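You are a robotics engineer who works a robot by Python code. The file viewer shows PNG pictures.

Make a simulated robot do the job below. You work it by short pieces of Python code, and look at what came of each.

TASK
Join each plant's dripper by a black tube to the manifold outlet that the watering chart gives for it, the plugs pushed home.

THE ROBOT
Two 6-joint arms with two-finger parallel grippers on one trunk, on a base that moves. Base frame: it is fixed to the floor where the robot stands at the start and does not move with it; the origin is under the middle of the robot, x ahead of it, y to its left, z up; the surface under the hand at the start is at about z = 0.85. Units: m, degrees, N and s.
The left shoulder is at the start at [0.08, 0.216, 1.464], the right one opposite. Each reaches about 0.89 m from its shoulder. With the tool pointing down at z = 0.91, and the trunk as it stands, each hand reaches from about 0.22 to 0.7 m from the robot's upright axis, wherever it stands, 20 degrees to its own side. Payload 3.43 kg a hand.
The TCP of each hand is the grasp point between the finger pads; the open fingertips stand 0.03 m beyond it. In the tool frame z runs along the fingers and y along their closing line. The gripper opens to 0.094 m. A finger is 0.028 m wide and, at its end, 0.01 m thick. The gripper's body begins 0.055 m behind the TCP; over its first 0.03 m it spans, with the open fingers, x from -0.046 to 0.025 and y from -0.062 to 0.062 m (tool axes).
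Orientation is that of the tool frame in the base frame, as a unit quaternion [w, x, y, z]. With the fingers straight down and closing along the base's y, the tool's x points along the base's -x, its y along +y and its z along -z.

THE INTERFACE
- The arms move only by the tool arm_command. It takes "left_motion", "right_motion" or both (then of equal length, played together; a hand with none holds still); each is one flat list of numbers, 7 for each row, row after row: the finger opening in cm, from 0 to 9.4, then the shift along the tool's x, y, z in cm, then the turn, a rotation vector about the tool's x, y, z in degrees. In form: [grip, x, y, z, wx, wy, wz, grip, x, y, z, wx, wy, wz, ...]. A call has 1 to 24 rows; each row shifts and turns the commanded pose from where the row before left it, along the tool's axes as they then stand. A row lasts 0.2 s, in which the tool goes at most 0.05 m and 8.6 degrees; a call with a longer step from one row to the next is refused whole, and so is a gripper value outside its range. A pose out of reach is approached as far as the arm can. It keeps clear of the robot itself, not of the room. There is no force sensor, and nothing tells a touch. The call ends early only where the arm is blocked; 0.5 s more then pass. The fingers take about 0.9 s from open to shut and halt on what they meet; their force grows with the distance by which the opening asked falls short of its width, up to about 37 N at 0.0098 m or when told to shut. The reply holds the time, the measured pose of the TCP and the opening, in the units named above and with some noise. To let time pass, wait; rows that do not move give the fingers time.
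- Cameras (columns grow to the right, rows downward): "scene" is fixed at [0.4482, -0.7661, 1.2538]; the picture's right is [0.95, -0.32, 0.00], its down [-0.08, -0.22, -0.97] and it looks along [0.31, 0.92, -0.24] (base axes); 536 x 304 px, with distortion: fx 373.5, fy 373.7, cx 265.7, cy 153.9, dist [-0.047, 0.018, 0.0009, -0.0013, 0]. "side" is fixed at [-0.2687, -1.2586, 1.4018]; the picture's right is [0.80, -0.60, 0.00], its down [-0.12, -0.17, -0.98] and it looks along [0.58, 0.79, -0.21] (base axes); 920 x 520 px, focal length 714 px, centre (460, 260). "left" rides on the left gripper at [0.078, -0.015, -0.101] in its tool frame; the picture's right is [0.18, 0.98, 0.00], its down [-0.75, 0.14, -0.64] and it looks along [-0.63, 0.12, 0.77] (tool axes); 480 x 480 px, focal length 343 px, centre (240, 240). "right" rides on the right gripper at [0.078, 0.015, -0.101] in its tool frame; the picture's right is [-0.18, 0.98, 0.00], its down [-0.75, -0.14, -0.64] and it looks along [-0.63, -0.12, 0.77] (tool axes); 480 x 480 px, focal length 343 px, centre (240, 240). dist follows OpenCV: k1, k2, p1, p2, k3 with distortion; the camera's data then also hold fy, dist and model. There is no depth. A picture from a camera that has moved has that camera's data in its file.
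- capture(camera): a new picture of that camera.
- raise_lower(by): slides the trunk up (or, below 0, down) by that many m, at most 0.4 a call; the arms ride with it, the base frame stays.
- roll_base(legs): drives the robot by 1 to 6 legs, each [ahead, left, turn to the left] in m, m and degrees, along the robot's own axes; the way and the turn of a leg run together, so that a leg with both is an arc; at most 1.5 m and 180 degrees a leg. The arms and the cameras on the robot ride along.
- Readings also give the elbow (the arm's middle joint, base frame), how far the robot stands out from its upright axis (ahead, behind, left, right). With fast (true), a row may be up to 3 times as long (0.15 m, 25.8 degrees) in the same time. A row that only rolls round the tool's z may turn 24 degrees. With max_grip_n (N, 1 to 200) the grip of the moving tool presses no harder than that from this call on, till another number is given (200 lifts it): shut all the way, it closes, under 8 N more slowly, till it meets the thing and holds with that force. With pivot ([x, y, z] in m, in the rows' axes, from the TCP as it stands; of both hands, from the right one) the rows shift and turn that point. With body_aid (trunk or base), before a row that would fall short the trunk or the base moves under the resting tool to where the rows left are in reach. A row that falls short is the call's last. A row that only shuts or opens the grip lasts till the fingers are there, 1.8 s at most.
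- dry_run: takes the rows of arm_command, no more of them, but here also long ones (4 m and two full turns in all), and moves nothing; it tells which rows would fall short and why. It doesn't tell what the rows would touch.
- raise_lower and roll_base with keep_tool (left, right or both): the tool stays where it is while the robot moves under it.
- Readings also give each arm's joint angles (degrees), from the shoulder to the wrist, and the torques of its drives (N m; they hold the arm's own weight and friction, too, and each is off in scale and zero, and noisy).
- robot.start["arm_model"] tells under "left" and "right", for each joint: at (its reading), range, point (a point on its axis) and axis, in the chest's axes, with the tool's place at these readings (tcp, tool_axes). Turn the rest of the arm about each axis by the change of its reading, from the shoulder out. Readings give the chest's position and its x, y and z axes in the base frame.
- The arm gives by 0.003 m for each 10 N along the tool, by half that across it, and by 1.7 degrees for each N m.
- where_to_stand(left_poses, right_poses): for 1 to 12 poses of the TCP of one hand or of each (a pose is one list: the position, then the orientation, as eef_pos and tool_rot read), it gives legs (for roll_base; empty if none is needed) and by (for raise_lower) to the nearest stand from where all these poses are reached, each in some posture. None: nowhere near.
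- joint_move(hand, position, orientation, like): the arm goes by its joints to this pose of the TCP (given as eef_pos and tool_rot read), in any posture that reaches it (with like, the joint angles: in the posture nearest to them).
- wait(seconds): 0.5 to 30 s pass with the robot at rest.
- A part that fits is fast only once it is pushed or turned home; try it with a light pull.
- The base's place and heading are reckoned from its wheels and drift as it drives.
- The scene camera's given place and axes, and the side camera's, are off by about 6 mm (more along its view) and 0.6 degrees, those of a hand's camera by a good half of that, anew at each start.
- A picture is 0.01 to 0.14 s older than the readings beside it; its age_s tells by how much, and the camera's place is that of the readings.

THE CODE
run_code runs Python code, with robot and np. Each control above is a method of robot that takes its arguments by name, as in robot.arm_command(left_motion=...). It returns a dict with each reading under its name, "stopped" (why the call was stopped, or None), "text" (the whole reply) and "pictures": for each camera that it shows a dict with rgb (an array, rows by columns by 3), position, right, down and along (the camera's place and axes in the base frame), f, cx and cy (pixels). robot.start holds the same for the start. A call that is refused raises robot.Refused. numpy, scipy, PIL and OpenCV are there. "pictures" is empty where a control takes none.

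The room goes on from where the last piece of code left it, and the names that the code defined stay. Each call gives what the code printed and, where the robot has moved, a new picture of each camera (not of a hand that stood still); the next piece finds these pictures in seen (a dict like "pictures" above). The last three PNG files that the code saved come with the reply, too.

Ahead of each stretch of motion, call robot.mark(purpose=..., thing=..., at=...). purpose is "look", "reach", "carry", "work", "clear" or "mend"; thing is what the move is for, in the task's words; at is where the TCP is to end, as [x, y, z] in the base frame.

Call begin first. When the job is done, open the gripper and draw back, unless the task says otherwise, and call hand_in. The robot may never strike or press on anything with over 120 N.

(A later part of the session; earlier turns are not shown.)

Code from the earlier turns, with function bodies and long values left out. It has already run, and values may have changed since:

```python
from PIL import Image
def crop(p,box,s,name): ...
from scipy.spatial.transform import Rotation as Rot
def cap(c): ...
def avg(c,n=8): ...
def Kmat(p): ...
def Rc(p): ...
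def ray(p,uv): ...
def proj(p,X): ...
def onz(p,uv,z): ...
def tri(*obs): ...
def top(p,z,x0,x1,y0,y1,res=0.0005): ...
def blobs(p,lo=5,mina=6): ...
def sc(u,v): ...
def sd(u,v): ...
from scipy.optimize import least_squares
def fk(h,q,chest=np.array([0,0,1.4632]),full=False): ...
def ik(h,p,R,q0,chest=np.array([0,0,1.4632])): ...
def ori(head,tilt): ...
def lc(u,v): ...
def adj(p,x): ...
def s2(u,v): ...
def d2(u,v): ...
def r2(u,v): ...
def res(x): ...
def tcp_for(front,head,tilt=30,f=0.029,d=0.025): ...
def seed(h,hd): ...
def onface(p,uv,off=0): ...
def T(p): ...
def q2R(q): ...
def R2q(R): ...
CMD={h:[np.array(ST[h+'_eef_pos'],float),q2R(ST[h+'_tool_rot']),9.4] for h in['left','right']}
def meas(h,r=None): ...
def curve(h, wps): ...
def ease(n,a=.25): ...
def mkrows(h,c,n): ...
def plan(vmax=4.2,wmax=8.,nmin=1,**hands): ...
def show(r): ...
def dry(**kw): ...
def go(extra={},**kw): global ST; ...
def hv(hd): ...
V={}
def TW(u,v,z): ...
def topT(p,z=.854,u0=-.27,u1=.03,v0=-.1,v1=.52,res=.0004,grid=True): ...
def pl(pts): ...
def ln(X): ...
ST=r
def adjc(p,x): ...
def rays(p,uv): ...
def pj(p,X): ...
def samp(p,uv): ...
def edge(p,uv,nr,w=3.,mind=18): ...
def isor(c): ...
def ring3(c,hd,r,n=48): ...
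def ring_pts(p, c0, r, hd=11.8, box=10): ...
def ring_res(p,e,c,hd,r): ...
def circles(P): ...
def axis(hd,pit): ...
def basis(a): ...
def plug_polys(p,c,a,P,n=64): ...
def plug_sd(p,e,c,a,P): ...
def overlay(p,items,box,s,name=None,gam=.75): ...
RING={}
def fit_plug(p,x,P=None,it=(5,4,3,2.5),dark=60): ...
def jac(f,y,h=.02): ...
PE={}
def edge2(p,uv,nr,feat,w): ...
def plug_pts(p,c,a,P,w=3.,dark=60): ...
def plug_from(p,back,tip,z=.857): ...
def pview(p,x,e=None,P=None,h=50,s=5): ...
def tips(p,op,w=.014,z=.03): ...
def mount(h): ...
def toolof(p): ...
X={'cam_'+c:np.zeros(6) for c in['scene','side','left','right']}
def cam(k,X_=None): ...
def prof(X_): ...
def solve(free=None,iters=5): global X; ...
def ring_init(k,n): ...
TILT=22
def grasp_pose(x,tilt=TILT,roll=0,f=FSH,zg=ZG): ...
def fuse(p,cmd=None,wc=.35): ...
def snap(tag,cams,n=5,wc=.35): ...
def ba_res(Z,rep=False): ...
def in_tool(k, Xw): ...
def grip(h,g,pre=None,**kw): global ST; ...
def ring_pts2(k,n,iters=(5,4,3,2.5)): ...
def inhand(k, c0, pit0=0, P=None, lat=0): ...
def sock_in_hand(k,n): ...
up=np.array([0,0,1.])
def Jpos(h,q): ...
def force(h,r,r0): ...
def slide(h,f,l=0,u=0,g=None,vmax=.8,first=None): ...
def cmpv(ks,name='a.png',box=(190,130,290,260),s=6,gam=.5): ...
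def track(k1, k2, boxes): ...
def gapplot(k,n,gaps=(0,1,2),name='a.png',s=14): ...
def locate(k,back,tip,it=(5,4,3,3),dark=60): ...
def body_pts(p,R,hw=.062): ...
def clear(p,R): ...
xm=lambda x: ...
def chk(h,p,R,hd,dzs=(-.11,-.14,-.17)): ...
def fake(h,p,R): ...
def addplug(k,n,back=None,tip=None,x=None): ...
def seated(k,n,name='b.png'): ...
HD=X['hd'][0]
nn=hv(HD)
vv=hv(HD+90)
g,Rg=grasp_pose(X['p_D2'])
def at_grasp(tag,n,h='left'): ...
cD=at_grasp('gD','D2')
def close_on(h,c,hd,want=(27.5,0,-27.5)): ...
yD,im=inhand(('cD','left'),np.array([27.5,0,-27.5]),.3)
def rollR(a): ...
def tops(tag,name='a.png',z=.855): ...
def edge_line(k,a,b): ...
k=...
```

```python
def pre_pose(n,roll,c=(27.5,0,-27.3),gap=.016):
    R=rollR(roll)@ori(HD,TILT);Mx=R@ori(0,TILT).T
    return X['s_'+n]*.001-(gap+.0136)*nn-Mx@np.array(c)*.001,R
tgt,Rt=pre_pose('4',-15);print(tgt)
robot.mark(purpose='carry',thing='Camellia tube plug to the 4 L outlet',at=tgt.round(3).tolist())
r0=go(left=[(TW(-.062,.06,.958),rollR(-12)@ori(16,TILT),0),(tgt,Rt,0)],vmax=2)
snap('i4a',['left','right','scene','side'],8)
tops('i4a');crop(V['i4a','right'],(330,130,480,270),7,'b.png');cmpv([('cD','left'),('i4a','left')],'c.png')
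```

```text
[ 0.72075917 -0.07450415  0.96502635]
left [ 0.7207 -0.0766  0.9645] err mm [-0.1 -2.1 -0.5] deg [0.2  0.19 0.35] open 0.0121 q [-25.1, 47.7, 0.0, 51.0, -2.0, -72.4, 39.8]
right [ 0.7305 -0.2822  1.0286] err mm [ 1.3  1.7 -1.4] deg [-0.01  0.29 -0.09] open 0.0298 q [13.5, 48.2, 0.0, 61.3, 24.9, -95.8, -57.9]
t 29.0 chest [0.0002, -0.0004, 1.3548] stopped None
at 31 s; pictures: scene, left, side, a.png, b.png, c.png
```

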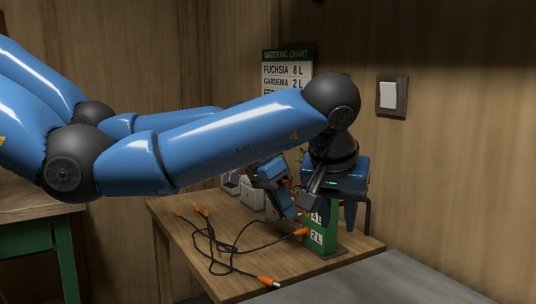

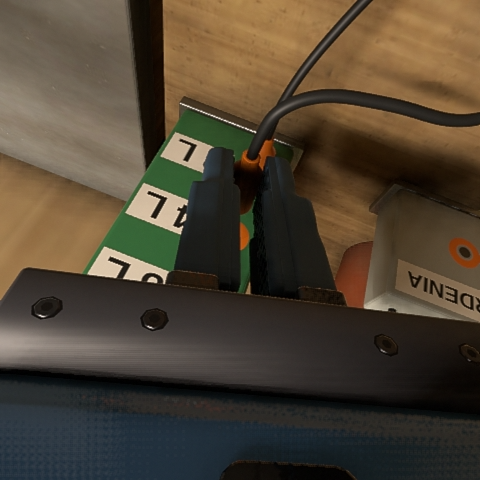

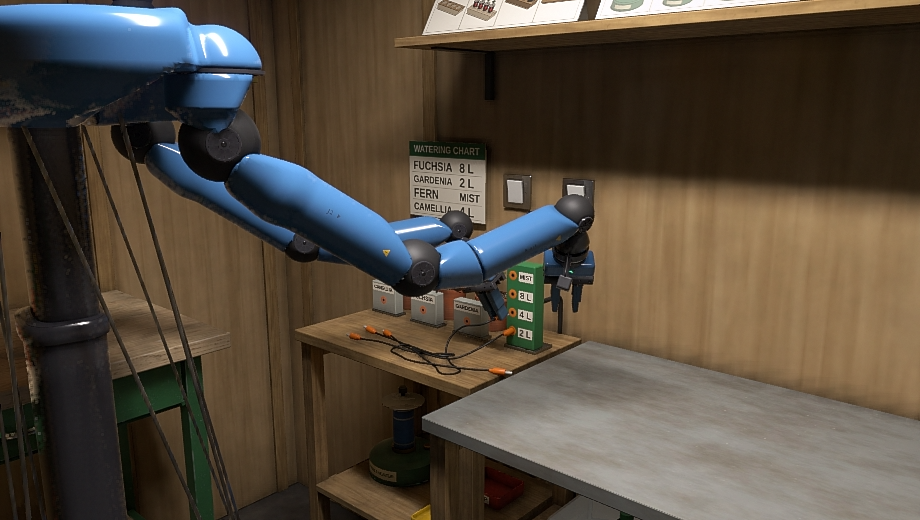

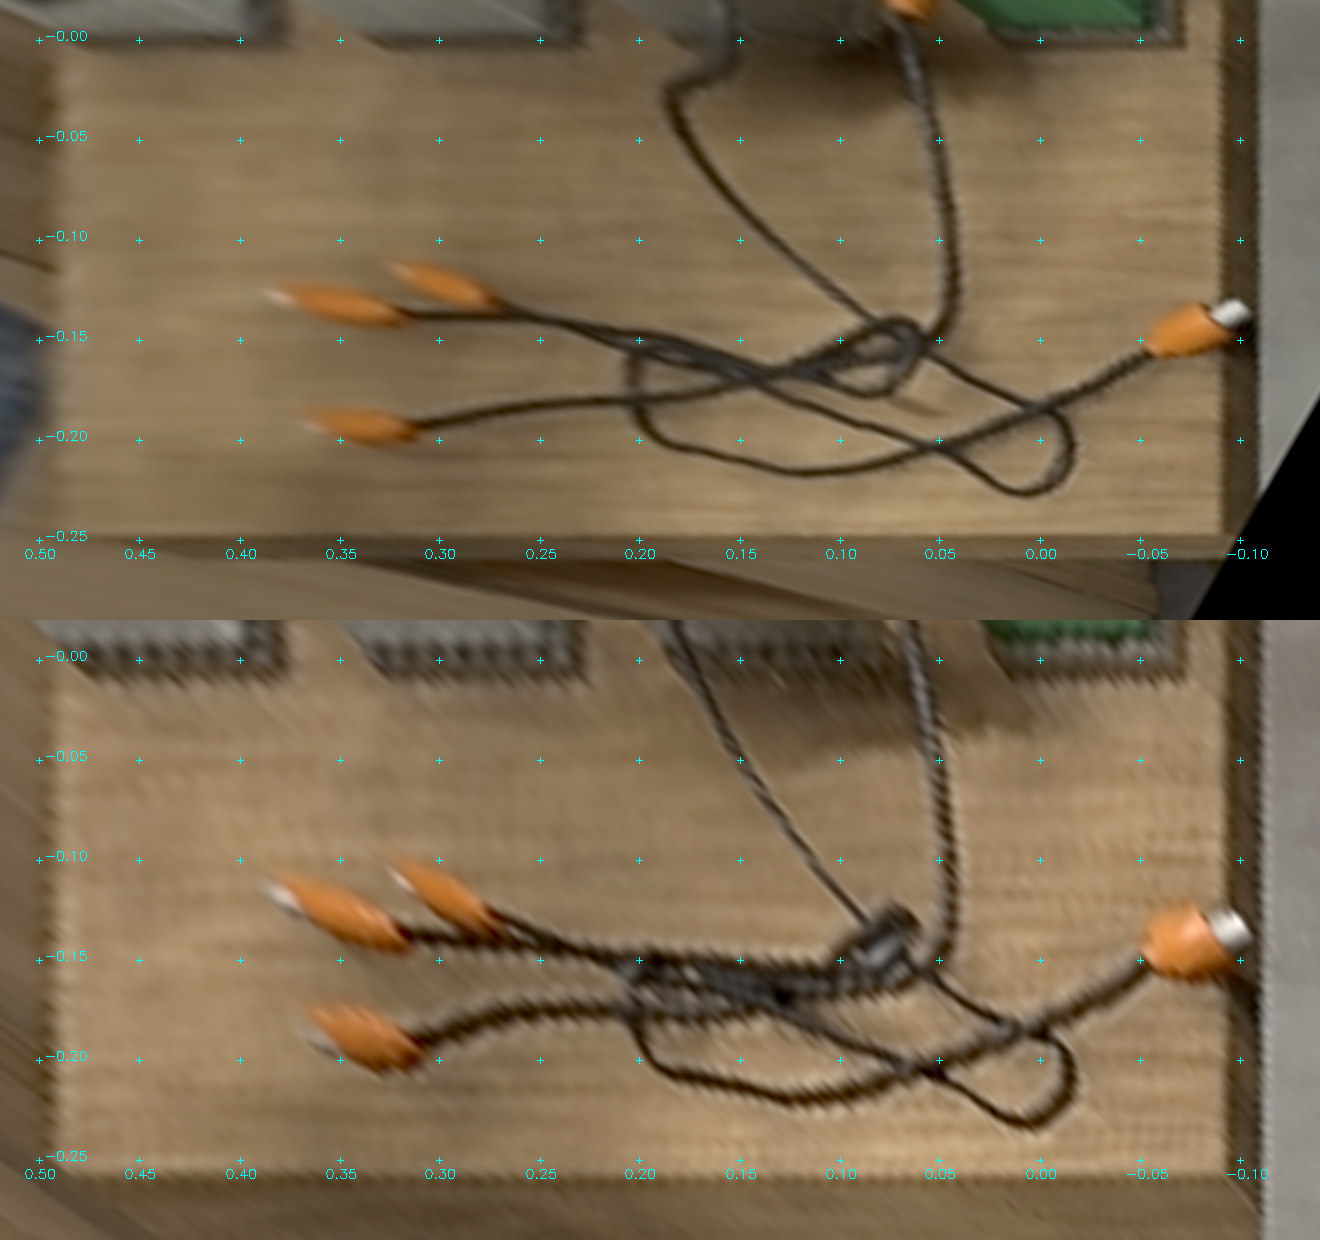

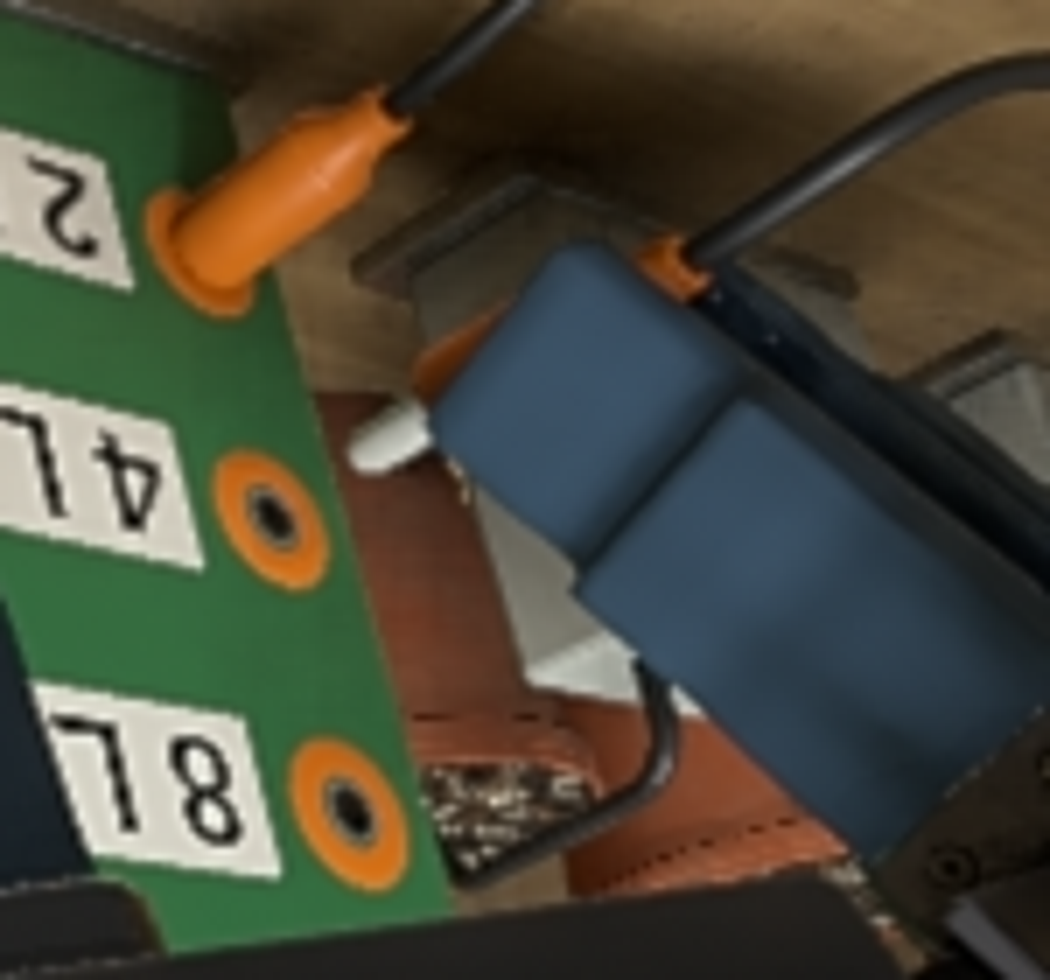

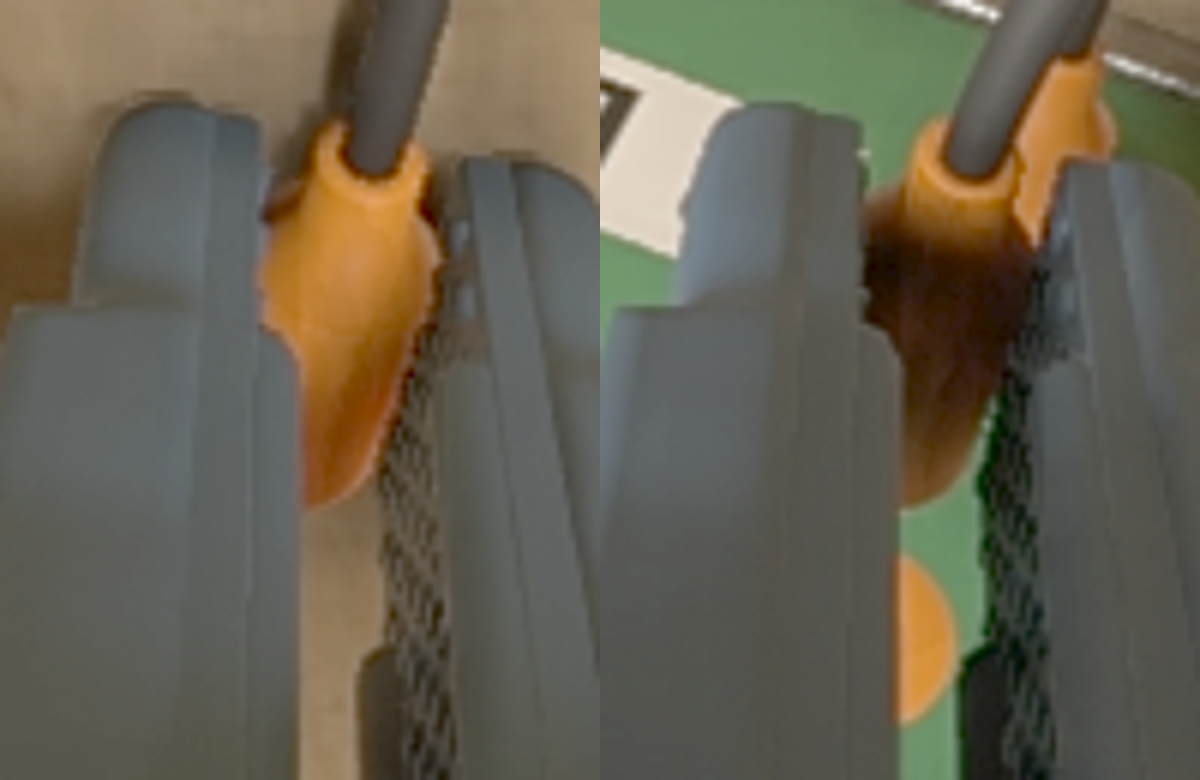

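```python
def quiet(f,*a,**k):
    import io,contextlib
    with contextlib.redirect_stdout(io.StringIO()): return f(*a,**k)
def align(tag,n,yc,kc,rn=('4','8'),useR=True):
    # yc: in-hand pose at closing, kc: that view. Returns shoulder (fwd,left,up rel. to socket, mm), yaw, pitch
    kl,kr=(tag,'left'),(tag,'right');RING[kl,n]=ring_pts2(kl,n);print('arc',len(RING[kl,n]))
    if useR:
        fuse(V[kr],None)
        for m in rn: RING[kr,m]=ring_pts2(kr,m,(3,3,2.5,2))
    quiet(solve,lambda q:q in(('v',kl),('v',kr)) or (q[0]=='s' and q!='sc'),3)
    P=prof(X);c0=X['s_'+n]*.001;pl=cam(kl)
    # outline at closing time, reused since the plug has not moved in the picture
    q=adjc(V[kc],X['cam_left']);t,R=toolof(V[kc]);Mx=R@ori(0,TILT).T;cc,aa=t+Mx@yc[:3]*.001,Mx@axis(yc[4],yc[3]);eL=plug_pts(q,cc,aa,P,2.5)
    Tm=Rc(pl).T@Rc(q);c1=pl['position']+Tm@(cc-q['position']);a1=Tm@aa
    B=np.array([nn,vv,up]);y=np.r_[B@(c1-c0)*1000,np.degrees([a1@vv,a1[2]])];y0=y.copy();print('left only: shoulder',y.round(2),'tip',(y[1:3]+np.radians(y[3:])*13.6).round(2))
    def pose(y): return c0+B.T@y[:3]*.001,axis(HD+y[3],y[4])
    ims=[]
    if useR:
        pr=cam(kr)
        for w in(3,2.5,2):
            eR=plug_pts(pr,*pose(y),P,w);c,a=pose(y);u0,u1=pj(pr,[c,c+a*.0136]);s_=(eR-u0)@(u1-u0)/((u1-u0)@(u1-u0));eR=eR[(s_>.45)|(s_<-2.1)]
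            f=lambda y:np.r_[plug_sd(pl,eL,*pose(y),P).min(0)/.5/np.sqrt(len(eL)/6),plug_sd(pr,eR,*pose(y),P).min(0)/.3/np.sqrt(max(len(eR),6)/6),(y-y0)/[1,.7,1,1,2]]
            y=least_squares(f,y,jac=lambda y:jac(f,y),loss='soft_l1').x
        u=pj(pr,c0-.025*nn)[0].astype(int)
        ims.append(overlay(pr,[(h,(0,255,0),1) for h in plug_polys(pr,*pose(y),P)]+[(eR,(0,0,255),0),(pj(pr,[c0,c0-.07*nn]),(255,255,0),1),(pj(pr,ring3(c0,HD,.0106)),(0,255,255),1)],tuple(np.r_[u-50,u+50]),8,gam=.6))
        print('both: shoulder',y.round(2),'tip',(y[1:3]+np.radians(y[3:])*13.6).round(2),len(eR))
    ims.append(overlay(pl,[(h,(0,255,0),1) for h in plug_polys(pl,*pose(y),P)]+[(RING[kl,n],(0,0,255),0),(pj(pl,[c0,c0-.07*nn]),(255,255,0),1),(pj(pl,ring3(c0,HD,.0105)),(0,255,255),1)],(190,150,290,250),8,gam=.5))
    Image.fromarray(np.hstack(ims)).save('a.png');return y
y=align('i4a','4',yD,('cD','left'))
```

```text
arc 30
left only: shoulder [-30.15  -0.91  -0.44   1.     1.3 ] tip [-0.67 -0.13]
both: shoulder [-30.19  -0.9   -0.33   0.93   0.85] tip [-0.68 -0.12] 29
at 31 s; pictures: a.png
```

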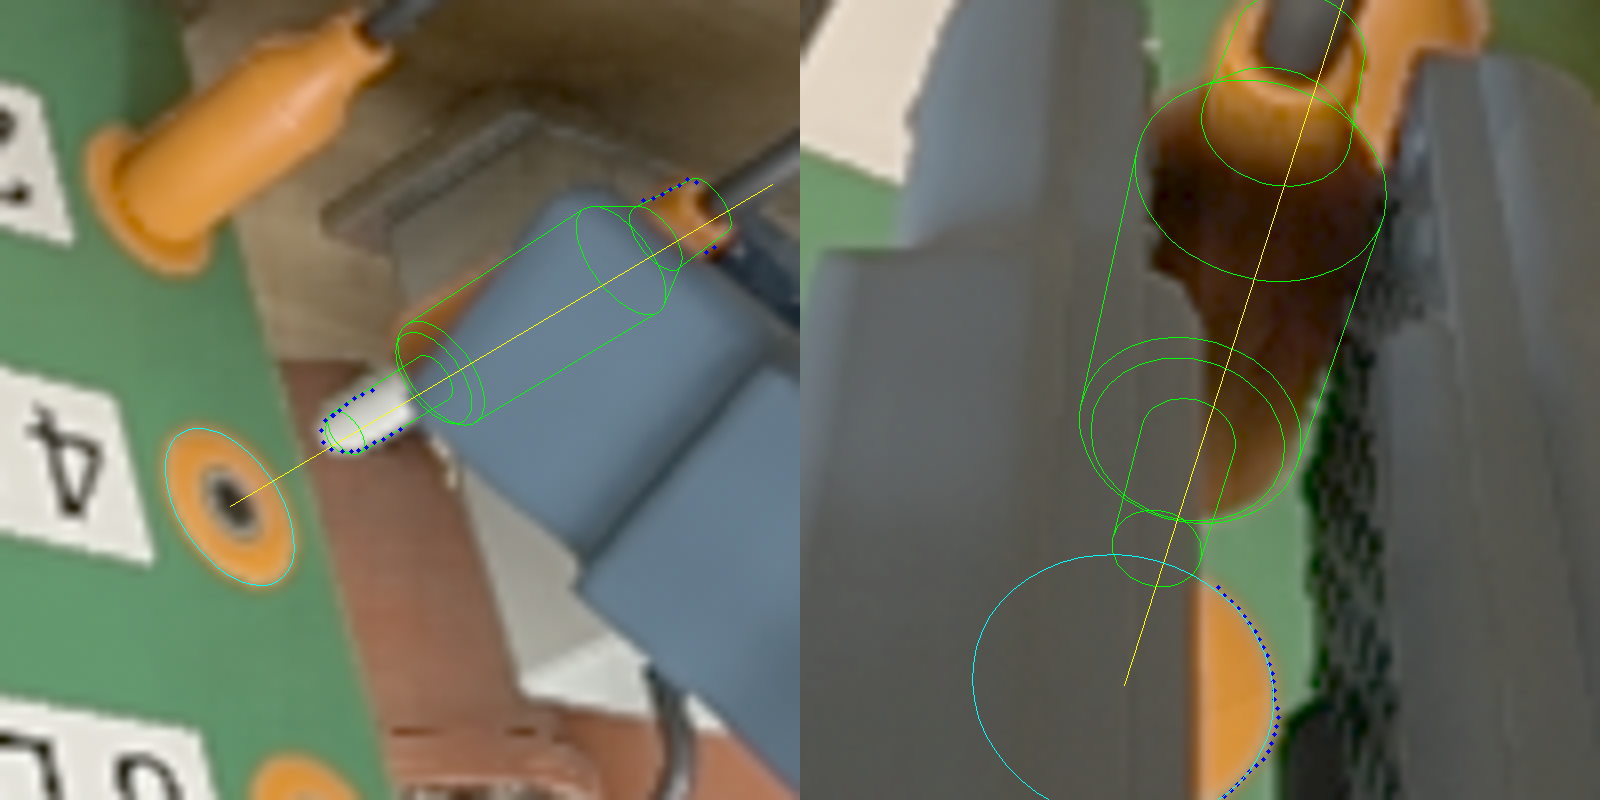

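```python
robot.mark(purpose='work',thing='push the plug into the 4 L outlet',at=(CMD['left'][0]+.030*nn).round(3).tolist())
r=slide('left',20.5,.6,.15,first=9)
print(force('left',r,r0));snap('i4b',['left','right'],8,wc=0)
y=align('i4b','4',yD,('cD','left'),rn=('8',));RING.pop((('i4b','left'),'4'));cmpv([('i4a','left'),('i4b','left')],'b.png')
```

```text
left [ 0.7386 -0.071   0.9651] err mm [-2.1 -1.2 -0.1] deg [0.18 0.41 0.32] open 0.0123 q [-23.9, 52.3, 0.0, 42.3, -1.4, -68.6, 38.8]
right [ 0.7304 -0.2819  1.0287] err mm [ 1.2  2.  -1.3] deg [-0.01  0.42  0.15] open 0.0298 q [13.5, 48.2, 0.0, 61.3, 24.9, -95.8, -57.9]
t 31.9 chest [0.0001, -0.0002, 1.3548] stopped None
(array([ 2.3, -0.4,  2.5]), array([ 0.67,  2.95,  1.16, -0.21,  0.6 , -0.09]))
arc 13
left only: shoulder [-10.1    0.33   0.43   1.14   1.08] tip [0.6  0.68]
both: shoulder [-10.28   0.41   0.48   1.35   0.81] tip [0.73 0.67] 19
at 32 s; pictures: scene, left, side, a.png, b.png
```

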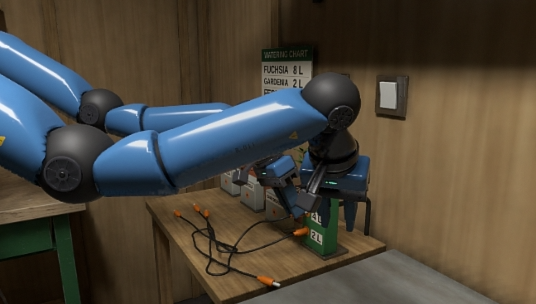

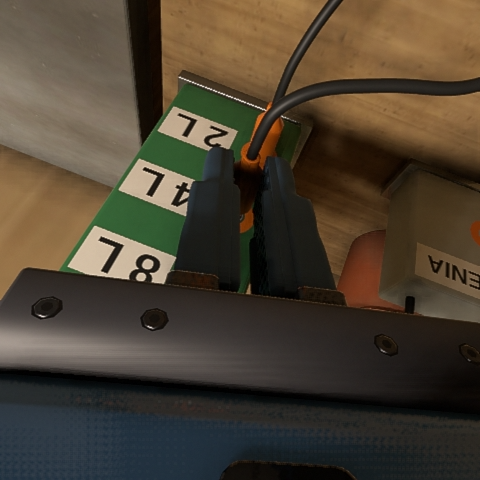

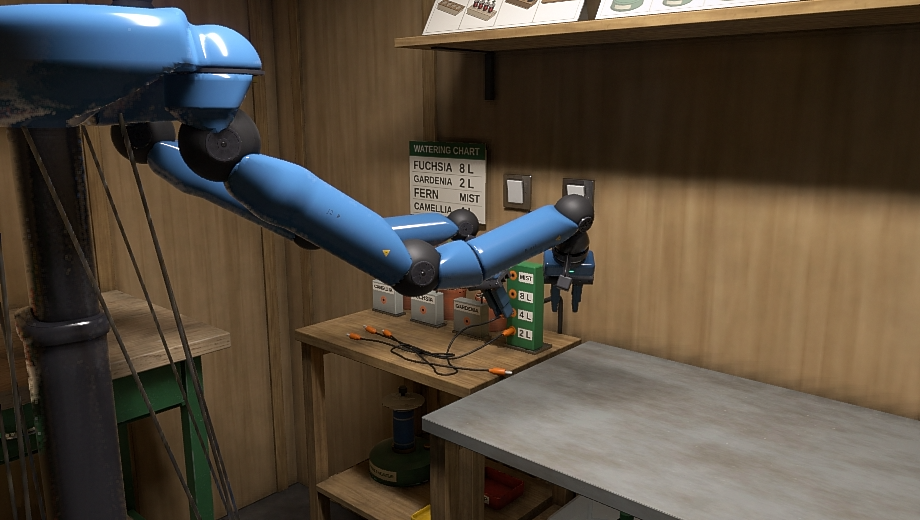

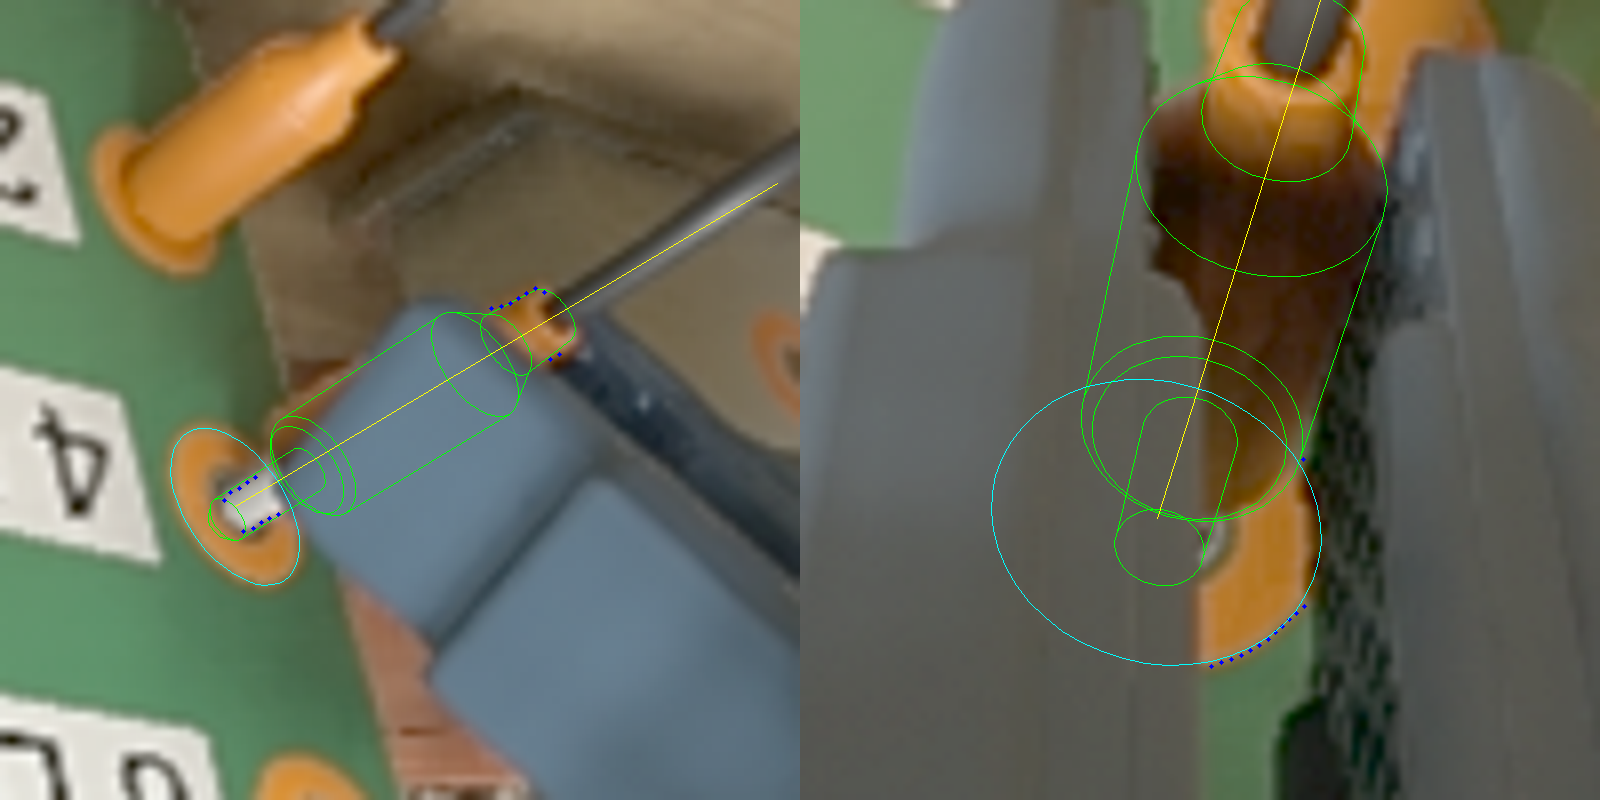

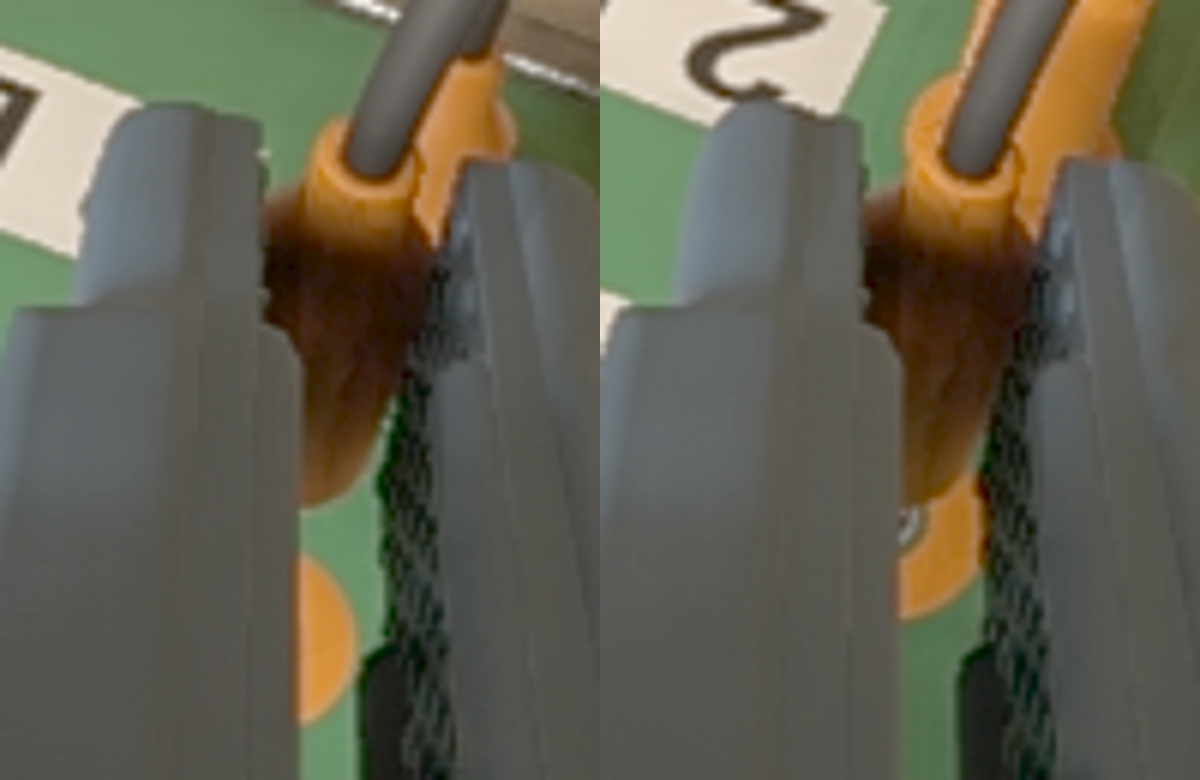

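```python
r=slide('left',17,-.3,-.3,vmax=.5)
print(force('left',r,r0));snap('i4c',['left','right'],10,wc=0)
gapplot(('i4c','left'),'4');crop(V['i4c','right'],(340,140,440,240),8,'b.png');cmpv([('i4b','left'),('i4c','left')],'c.png')
```

```text
left [ 0.751  -0.069   0.9667] err mm [-6.4 -2.3  1.8] deg [0.04 0.98 0.1 ] open 0.0123 q [-23.1, 57.2, 0.0, 32.3, -0.6, -64.2, 37.7]
right [ 0.7285 -0.2842  1.0308] err mm [-0.7 -0.3  0.8] deg [-0.    0.14  0.15] open 0.0298 q [13.5, 48.2, 0.0, 61.3, 24.9, -95.8, -57.9]
t 33.7 chest [-0.0032, -0.0005, 1.354] stopped None
(array([16.4, -4. ,  1.1]), array([ 3.73,  8.21,  2.84, -1.36,  3.02, -0.03]))
arc pts 3
at 34 s; pictures: scene, left, side, a.png, b.png, c.png
```

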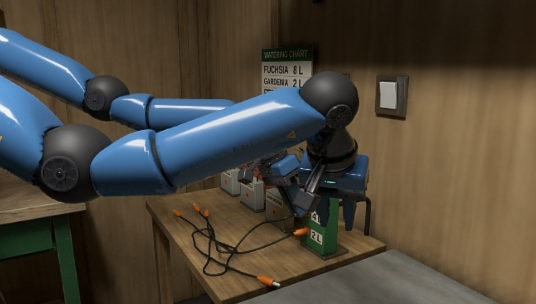

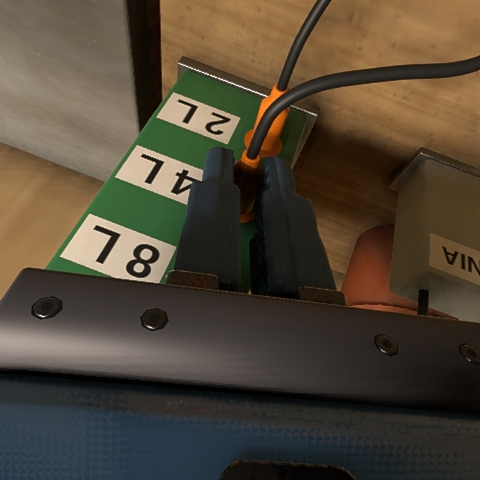

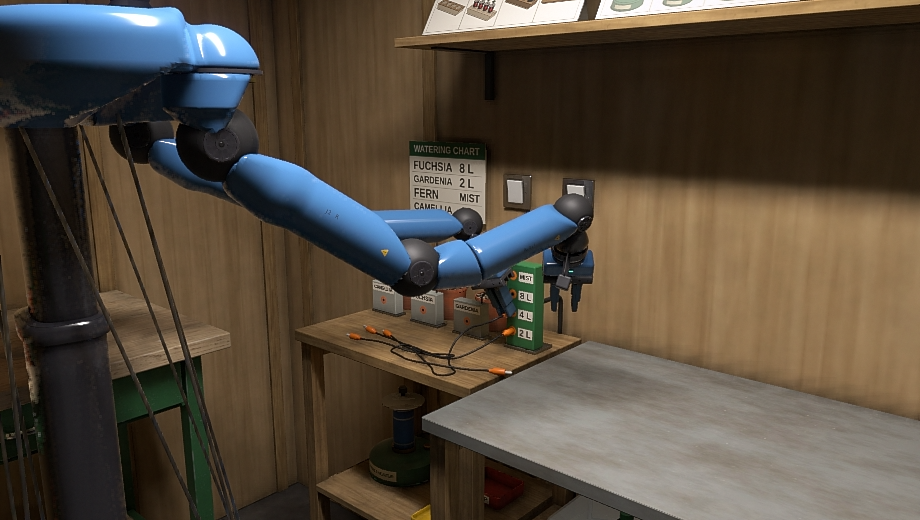

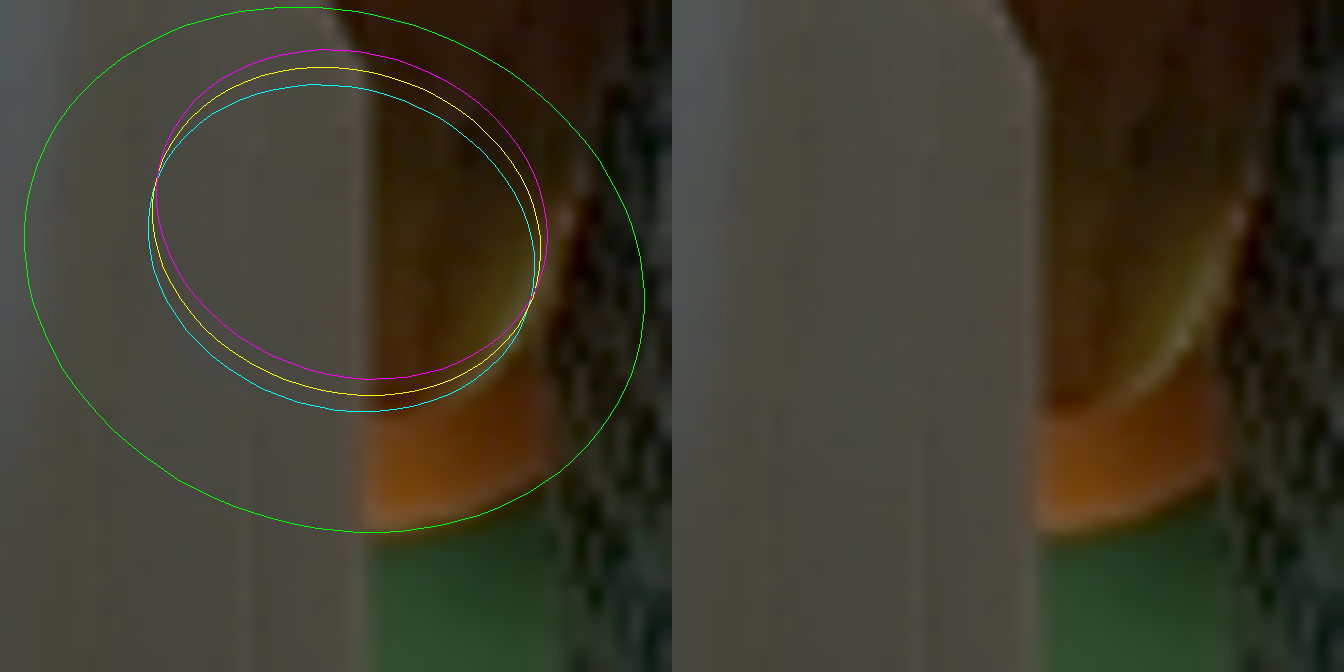

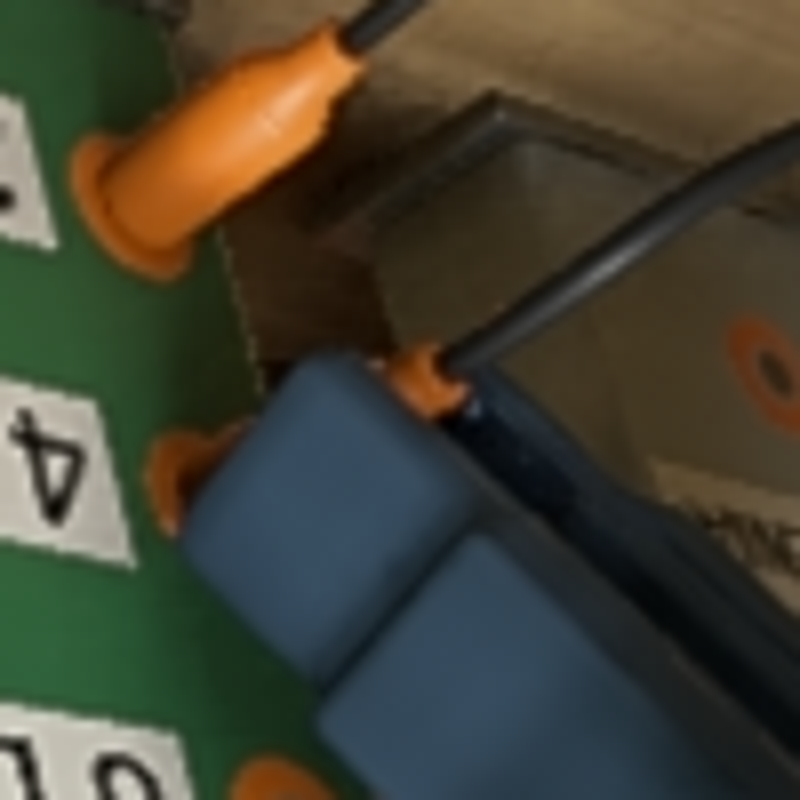

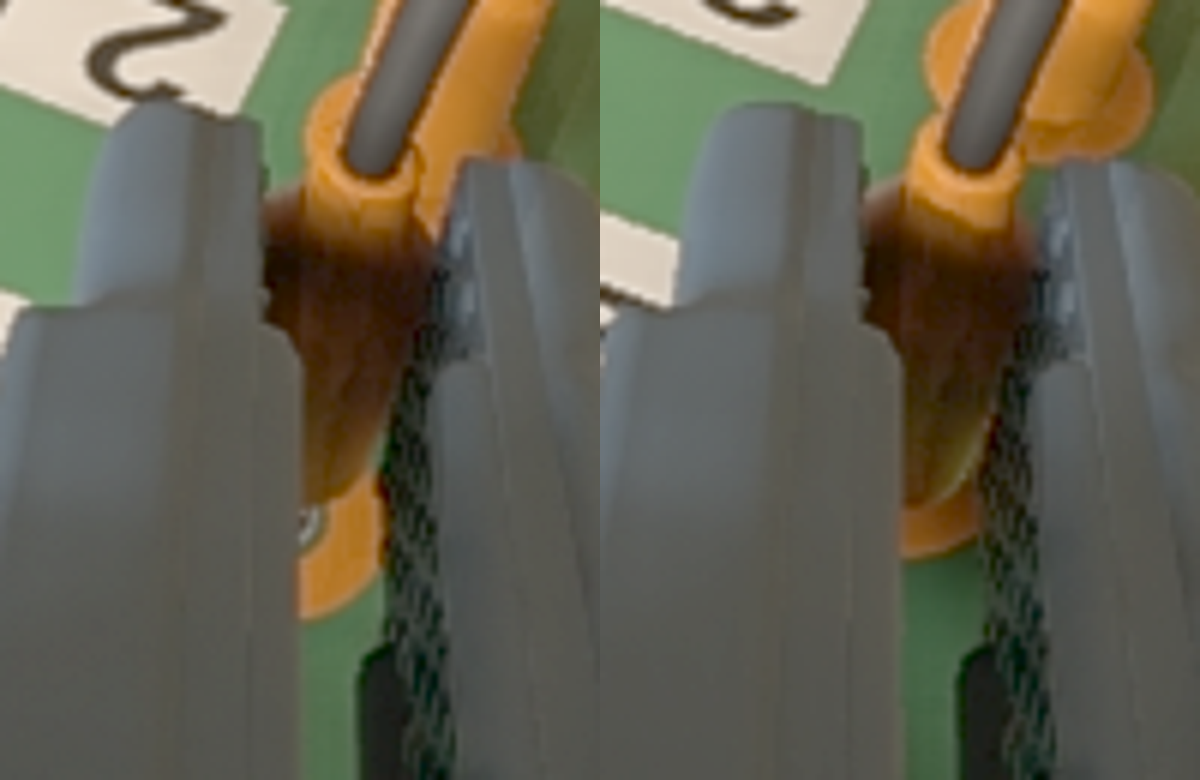

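```python
robot.mark(purpose='work',thing='light pull on the plug in the 4 L outlet',at=(CMD['left'][0]-.010*nn).round(3).tolist())
r=slide('left',-10,vmax=.4)
print(force('left',r,r0));snap('i4d',['left'],10,wc=0)
print(track(('i4c','left'),('i4d','left'),[(120,160,170,195),(95,225,165,262)]))
gapplot(('i4d','left'),'4')
```

```text
left [ 0.7506 -0.0689  0.9664] err mm [ 3.  -0.2  1.5] deg [ 0.03 -0.07  0.22] open 0.0126 q [-23.4, 54.4, 0.0, 38.0, -1.3, -65.9, 38.2]
right [ 0.7319 -0.284   1.028 ] err mm [ 2.7 -0.1 -2. ] deg [0.07 0.33 0.04] open 0.0298 q [13.5, 48.2, 0.0, 61.3, 25.0, -95.8, -57.9]
t 34.6 chest [0.0004, -0.0003, 1.3537] stopped None
(array([-3.2,  0.3,  2.5]), array([-1.2 ,  2.07, -0.73,  0.25, -0.3 ,  0.06]))
[[ 0.05384568 -0.90269254  0.99548107]
 [-0.05443506 -0.39222255  0.97622883]]
arc pts 5
at 35 s; pictures: scene, right, side, a.png
```

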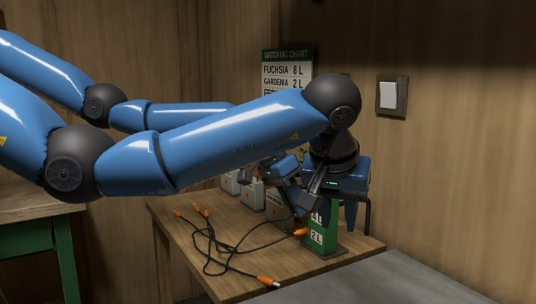

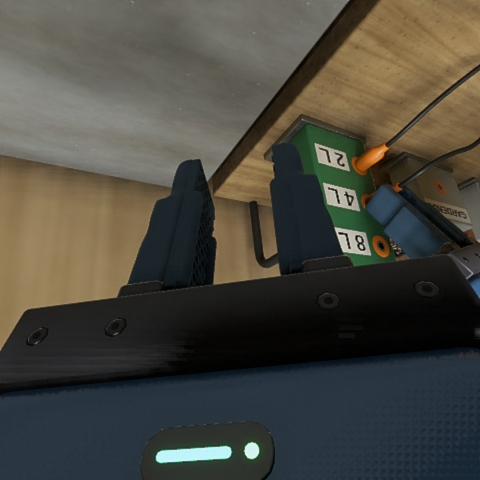

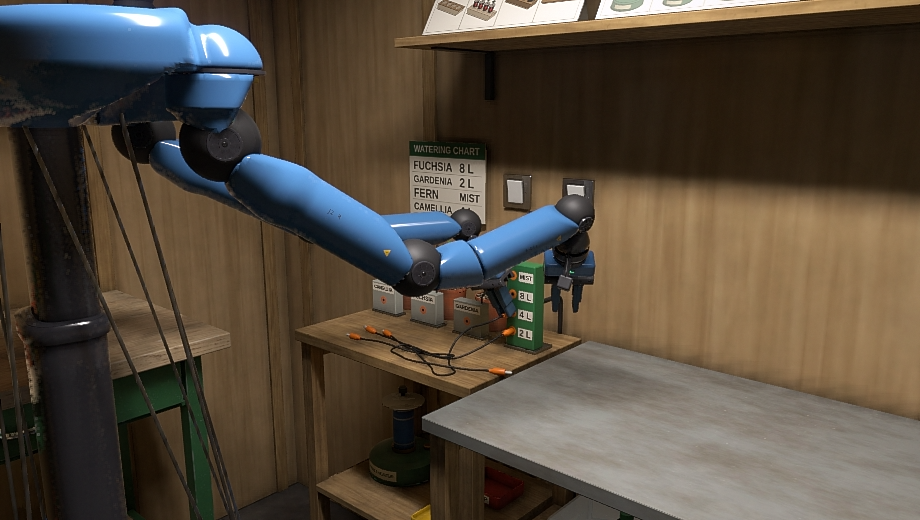

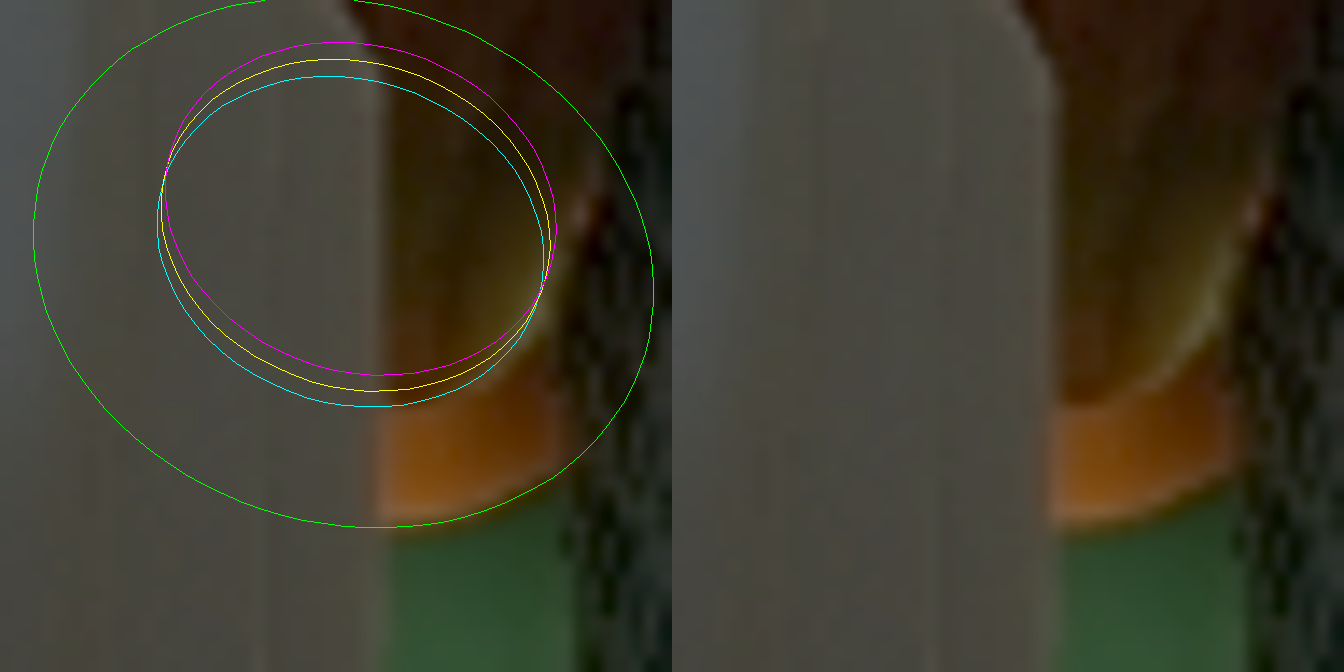

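```python
vw=TW(-.15,.10,.975);Rv=ori(85,16);print(chk('left',vw,Rv,85,(-.11,)))
robot.mark(purpose='clear',thing='plug in the 4 L outlet',at=(CMD['left'][0]-.04*CMD['left'][1][:,2]).round(3).tolist())
grip('left',3.0)
p0,R0,_=CMD['left']
robot.mark(purpose='reach',thing='other plug of the Camellia tube',at=vw.round(3).tolist())
go(left=[(p0-.03*R0[:,2],R0,3.0),(TW(-.10,.04,1.005),ori(35,20),5),(vw,Rv,7)])
snap('h5',['left','right','scene','side'],8)
fuse(V['h5','right'],None);RING[('h5','right'),'8']=ring_pts2(('h5','right'),'8',(3,3,2.5,2));quiet(solve,lambda q:q==('v',('h5','right')),2);seated(('h5','right'),'4')
crop((255*(V['h5','left']['rgb']/255.)**.7).astype(np.uint8),(60,0,420,300),4,'a.png')
```

```text
[(-0.11, np.float64(0.0), [62.0, -112.0, 107.0])]
left [ 0.7456 -0.0694  0.9655] err mm [-2.  -0.7  0.6] deg [ 0.03 -0.07  0.22] open 0.0302 q [-23.5, 54.0, 0.0, 38.9, -1.3, -66.4, 38.4]
right [ 0.7312 -0.2837  1.0292] err mm [ 2.   0.2 -0.8] deg [0.07 0.33 0.04] open 0.0298 q [13.5, 48.2, 0.0, 61.3, 24.9, -95.8, -57.9]
t 36.0 chest [-0.0006, -0.0001, 1.3537] stopped None
left [ 0.6106 -0.0035  0.9765] err mm [-0.3 -1.6  1.5] deg [0.11 0.04 0.01] open 0.0698 q [-27.6, 44.0, 0.0, 62.5, -15.9, -112.0, 107.3]
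right [ 0.7313 -0.2837  1.0293] err mm [ 2.1  0.2 -0.7] deg [-0.04  0.28  0.01] open 0.0298 q [13.5, 48.2, 0.0, 61.3, 24.9, -95.8, -57.9]
t 39.6 chest [-0.0006, 0.0, 1.3537] stopped None
4 gap,lat,up,yaw,pitch [-0.04  0.08  0.17  0.2   0.02] 50
at 40 s; pictures: scene, left, side, b.png, a.png
```

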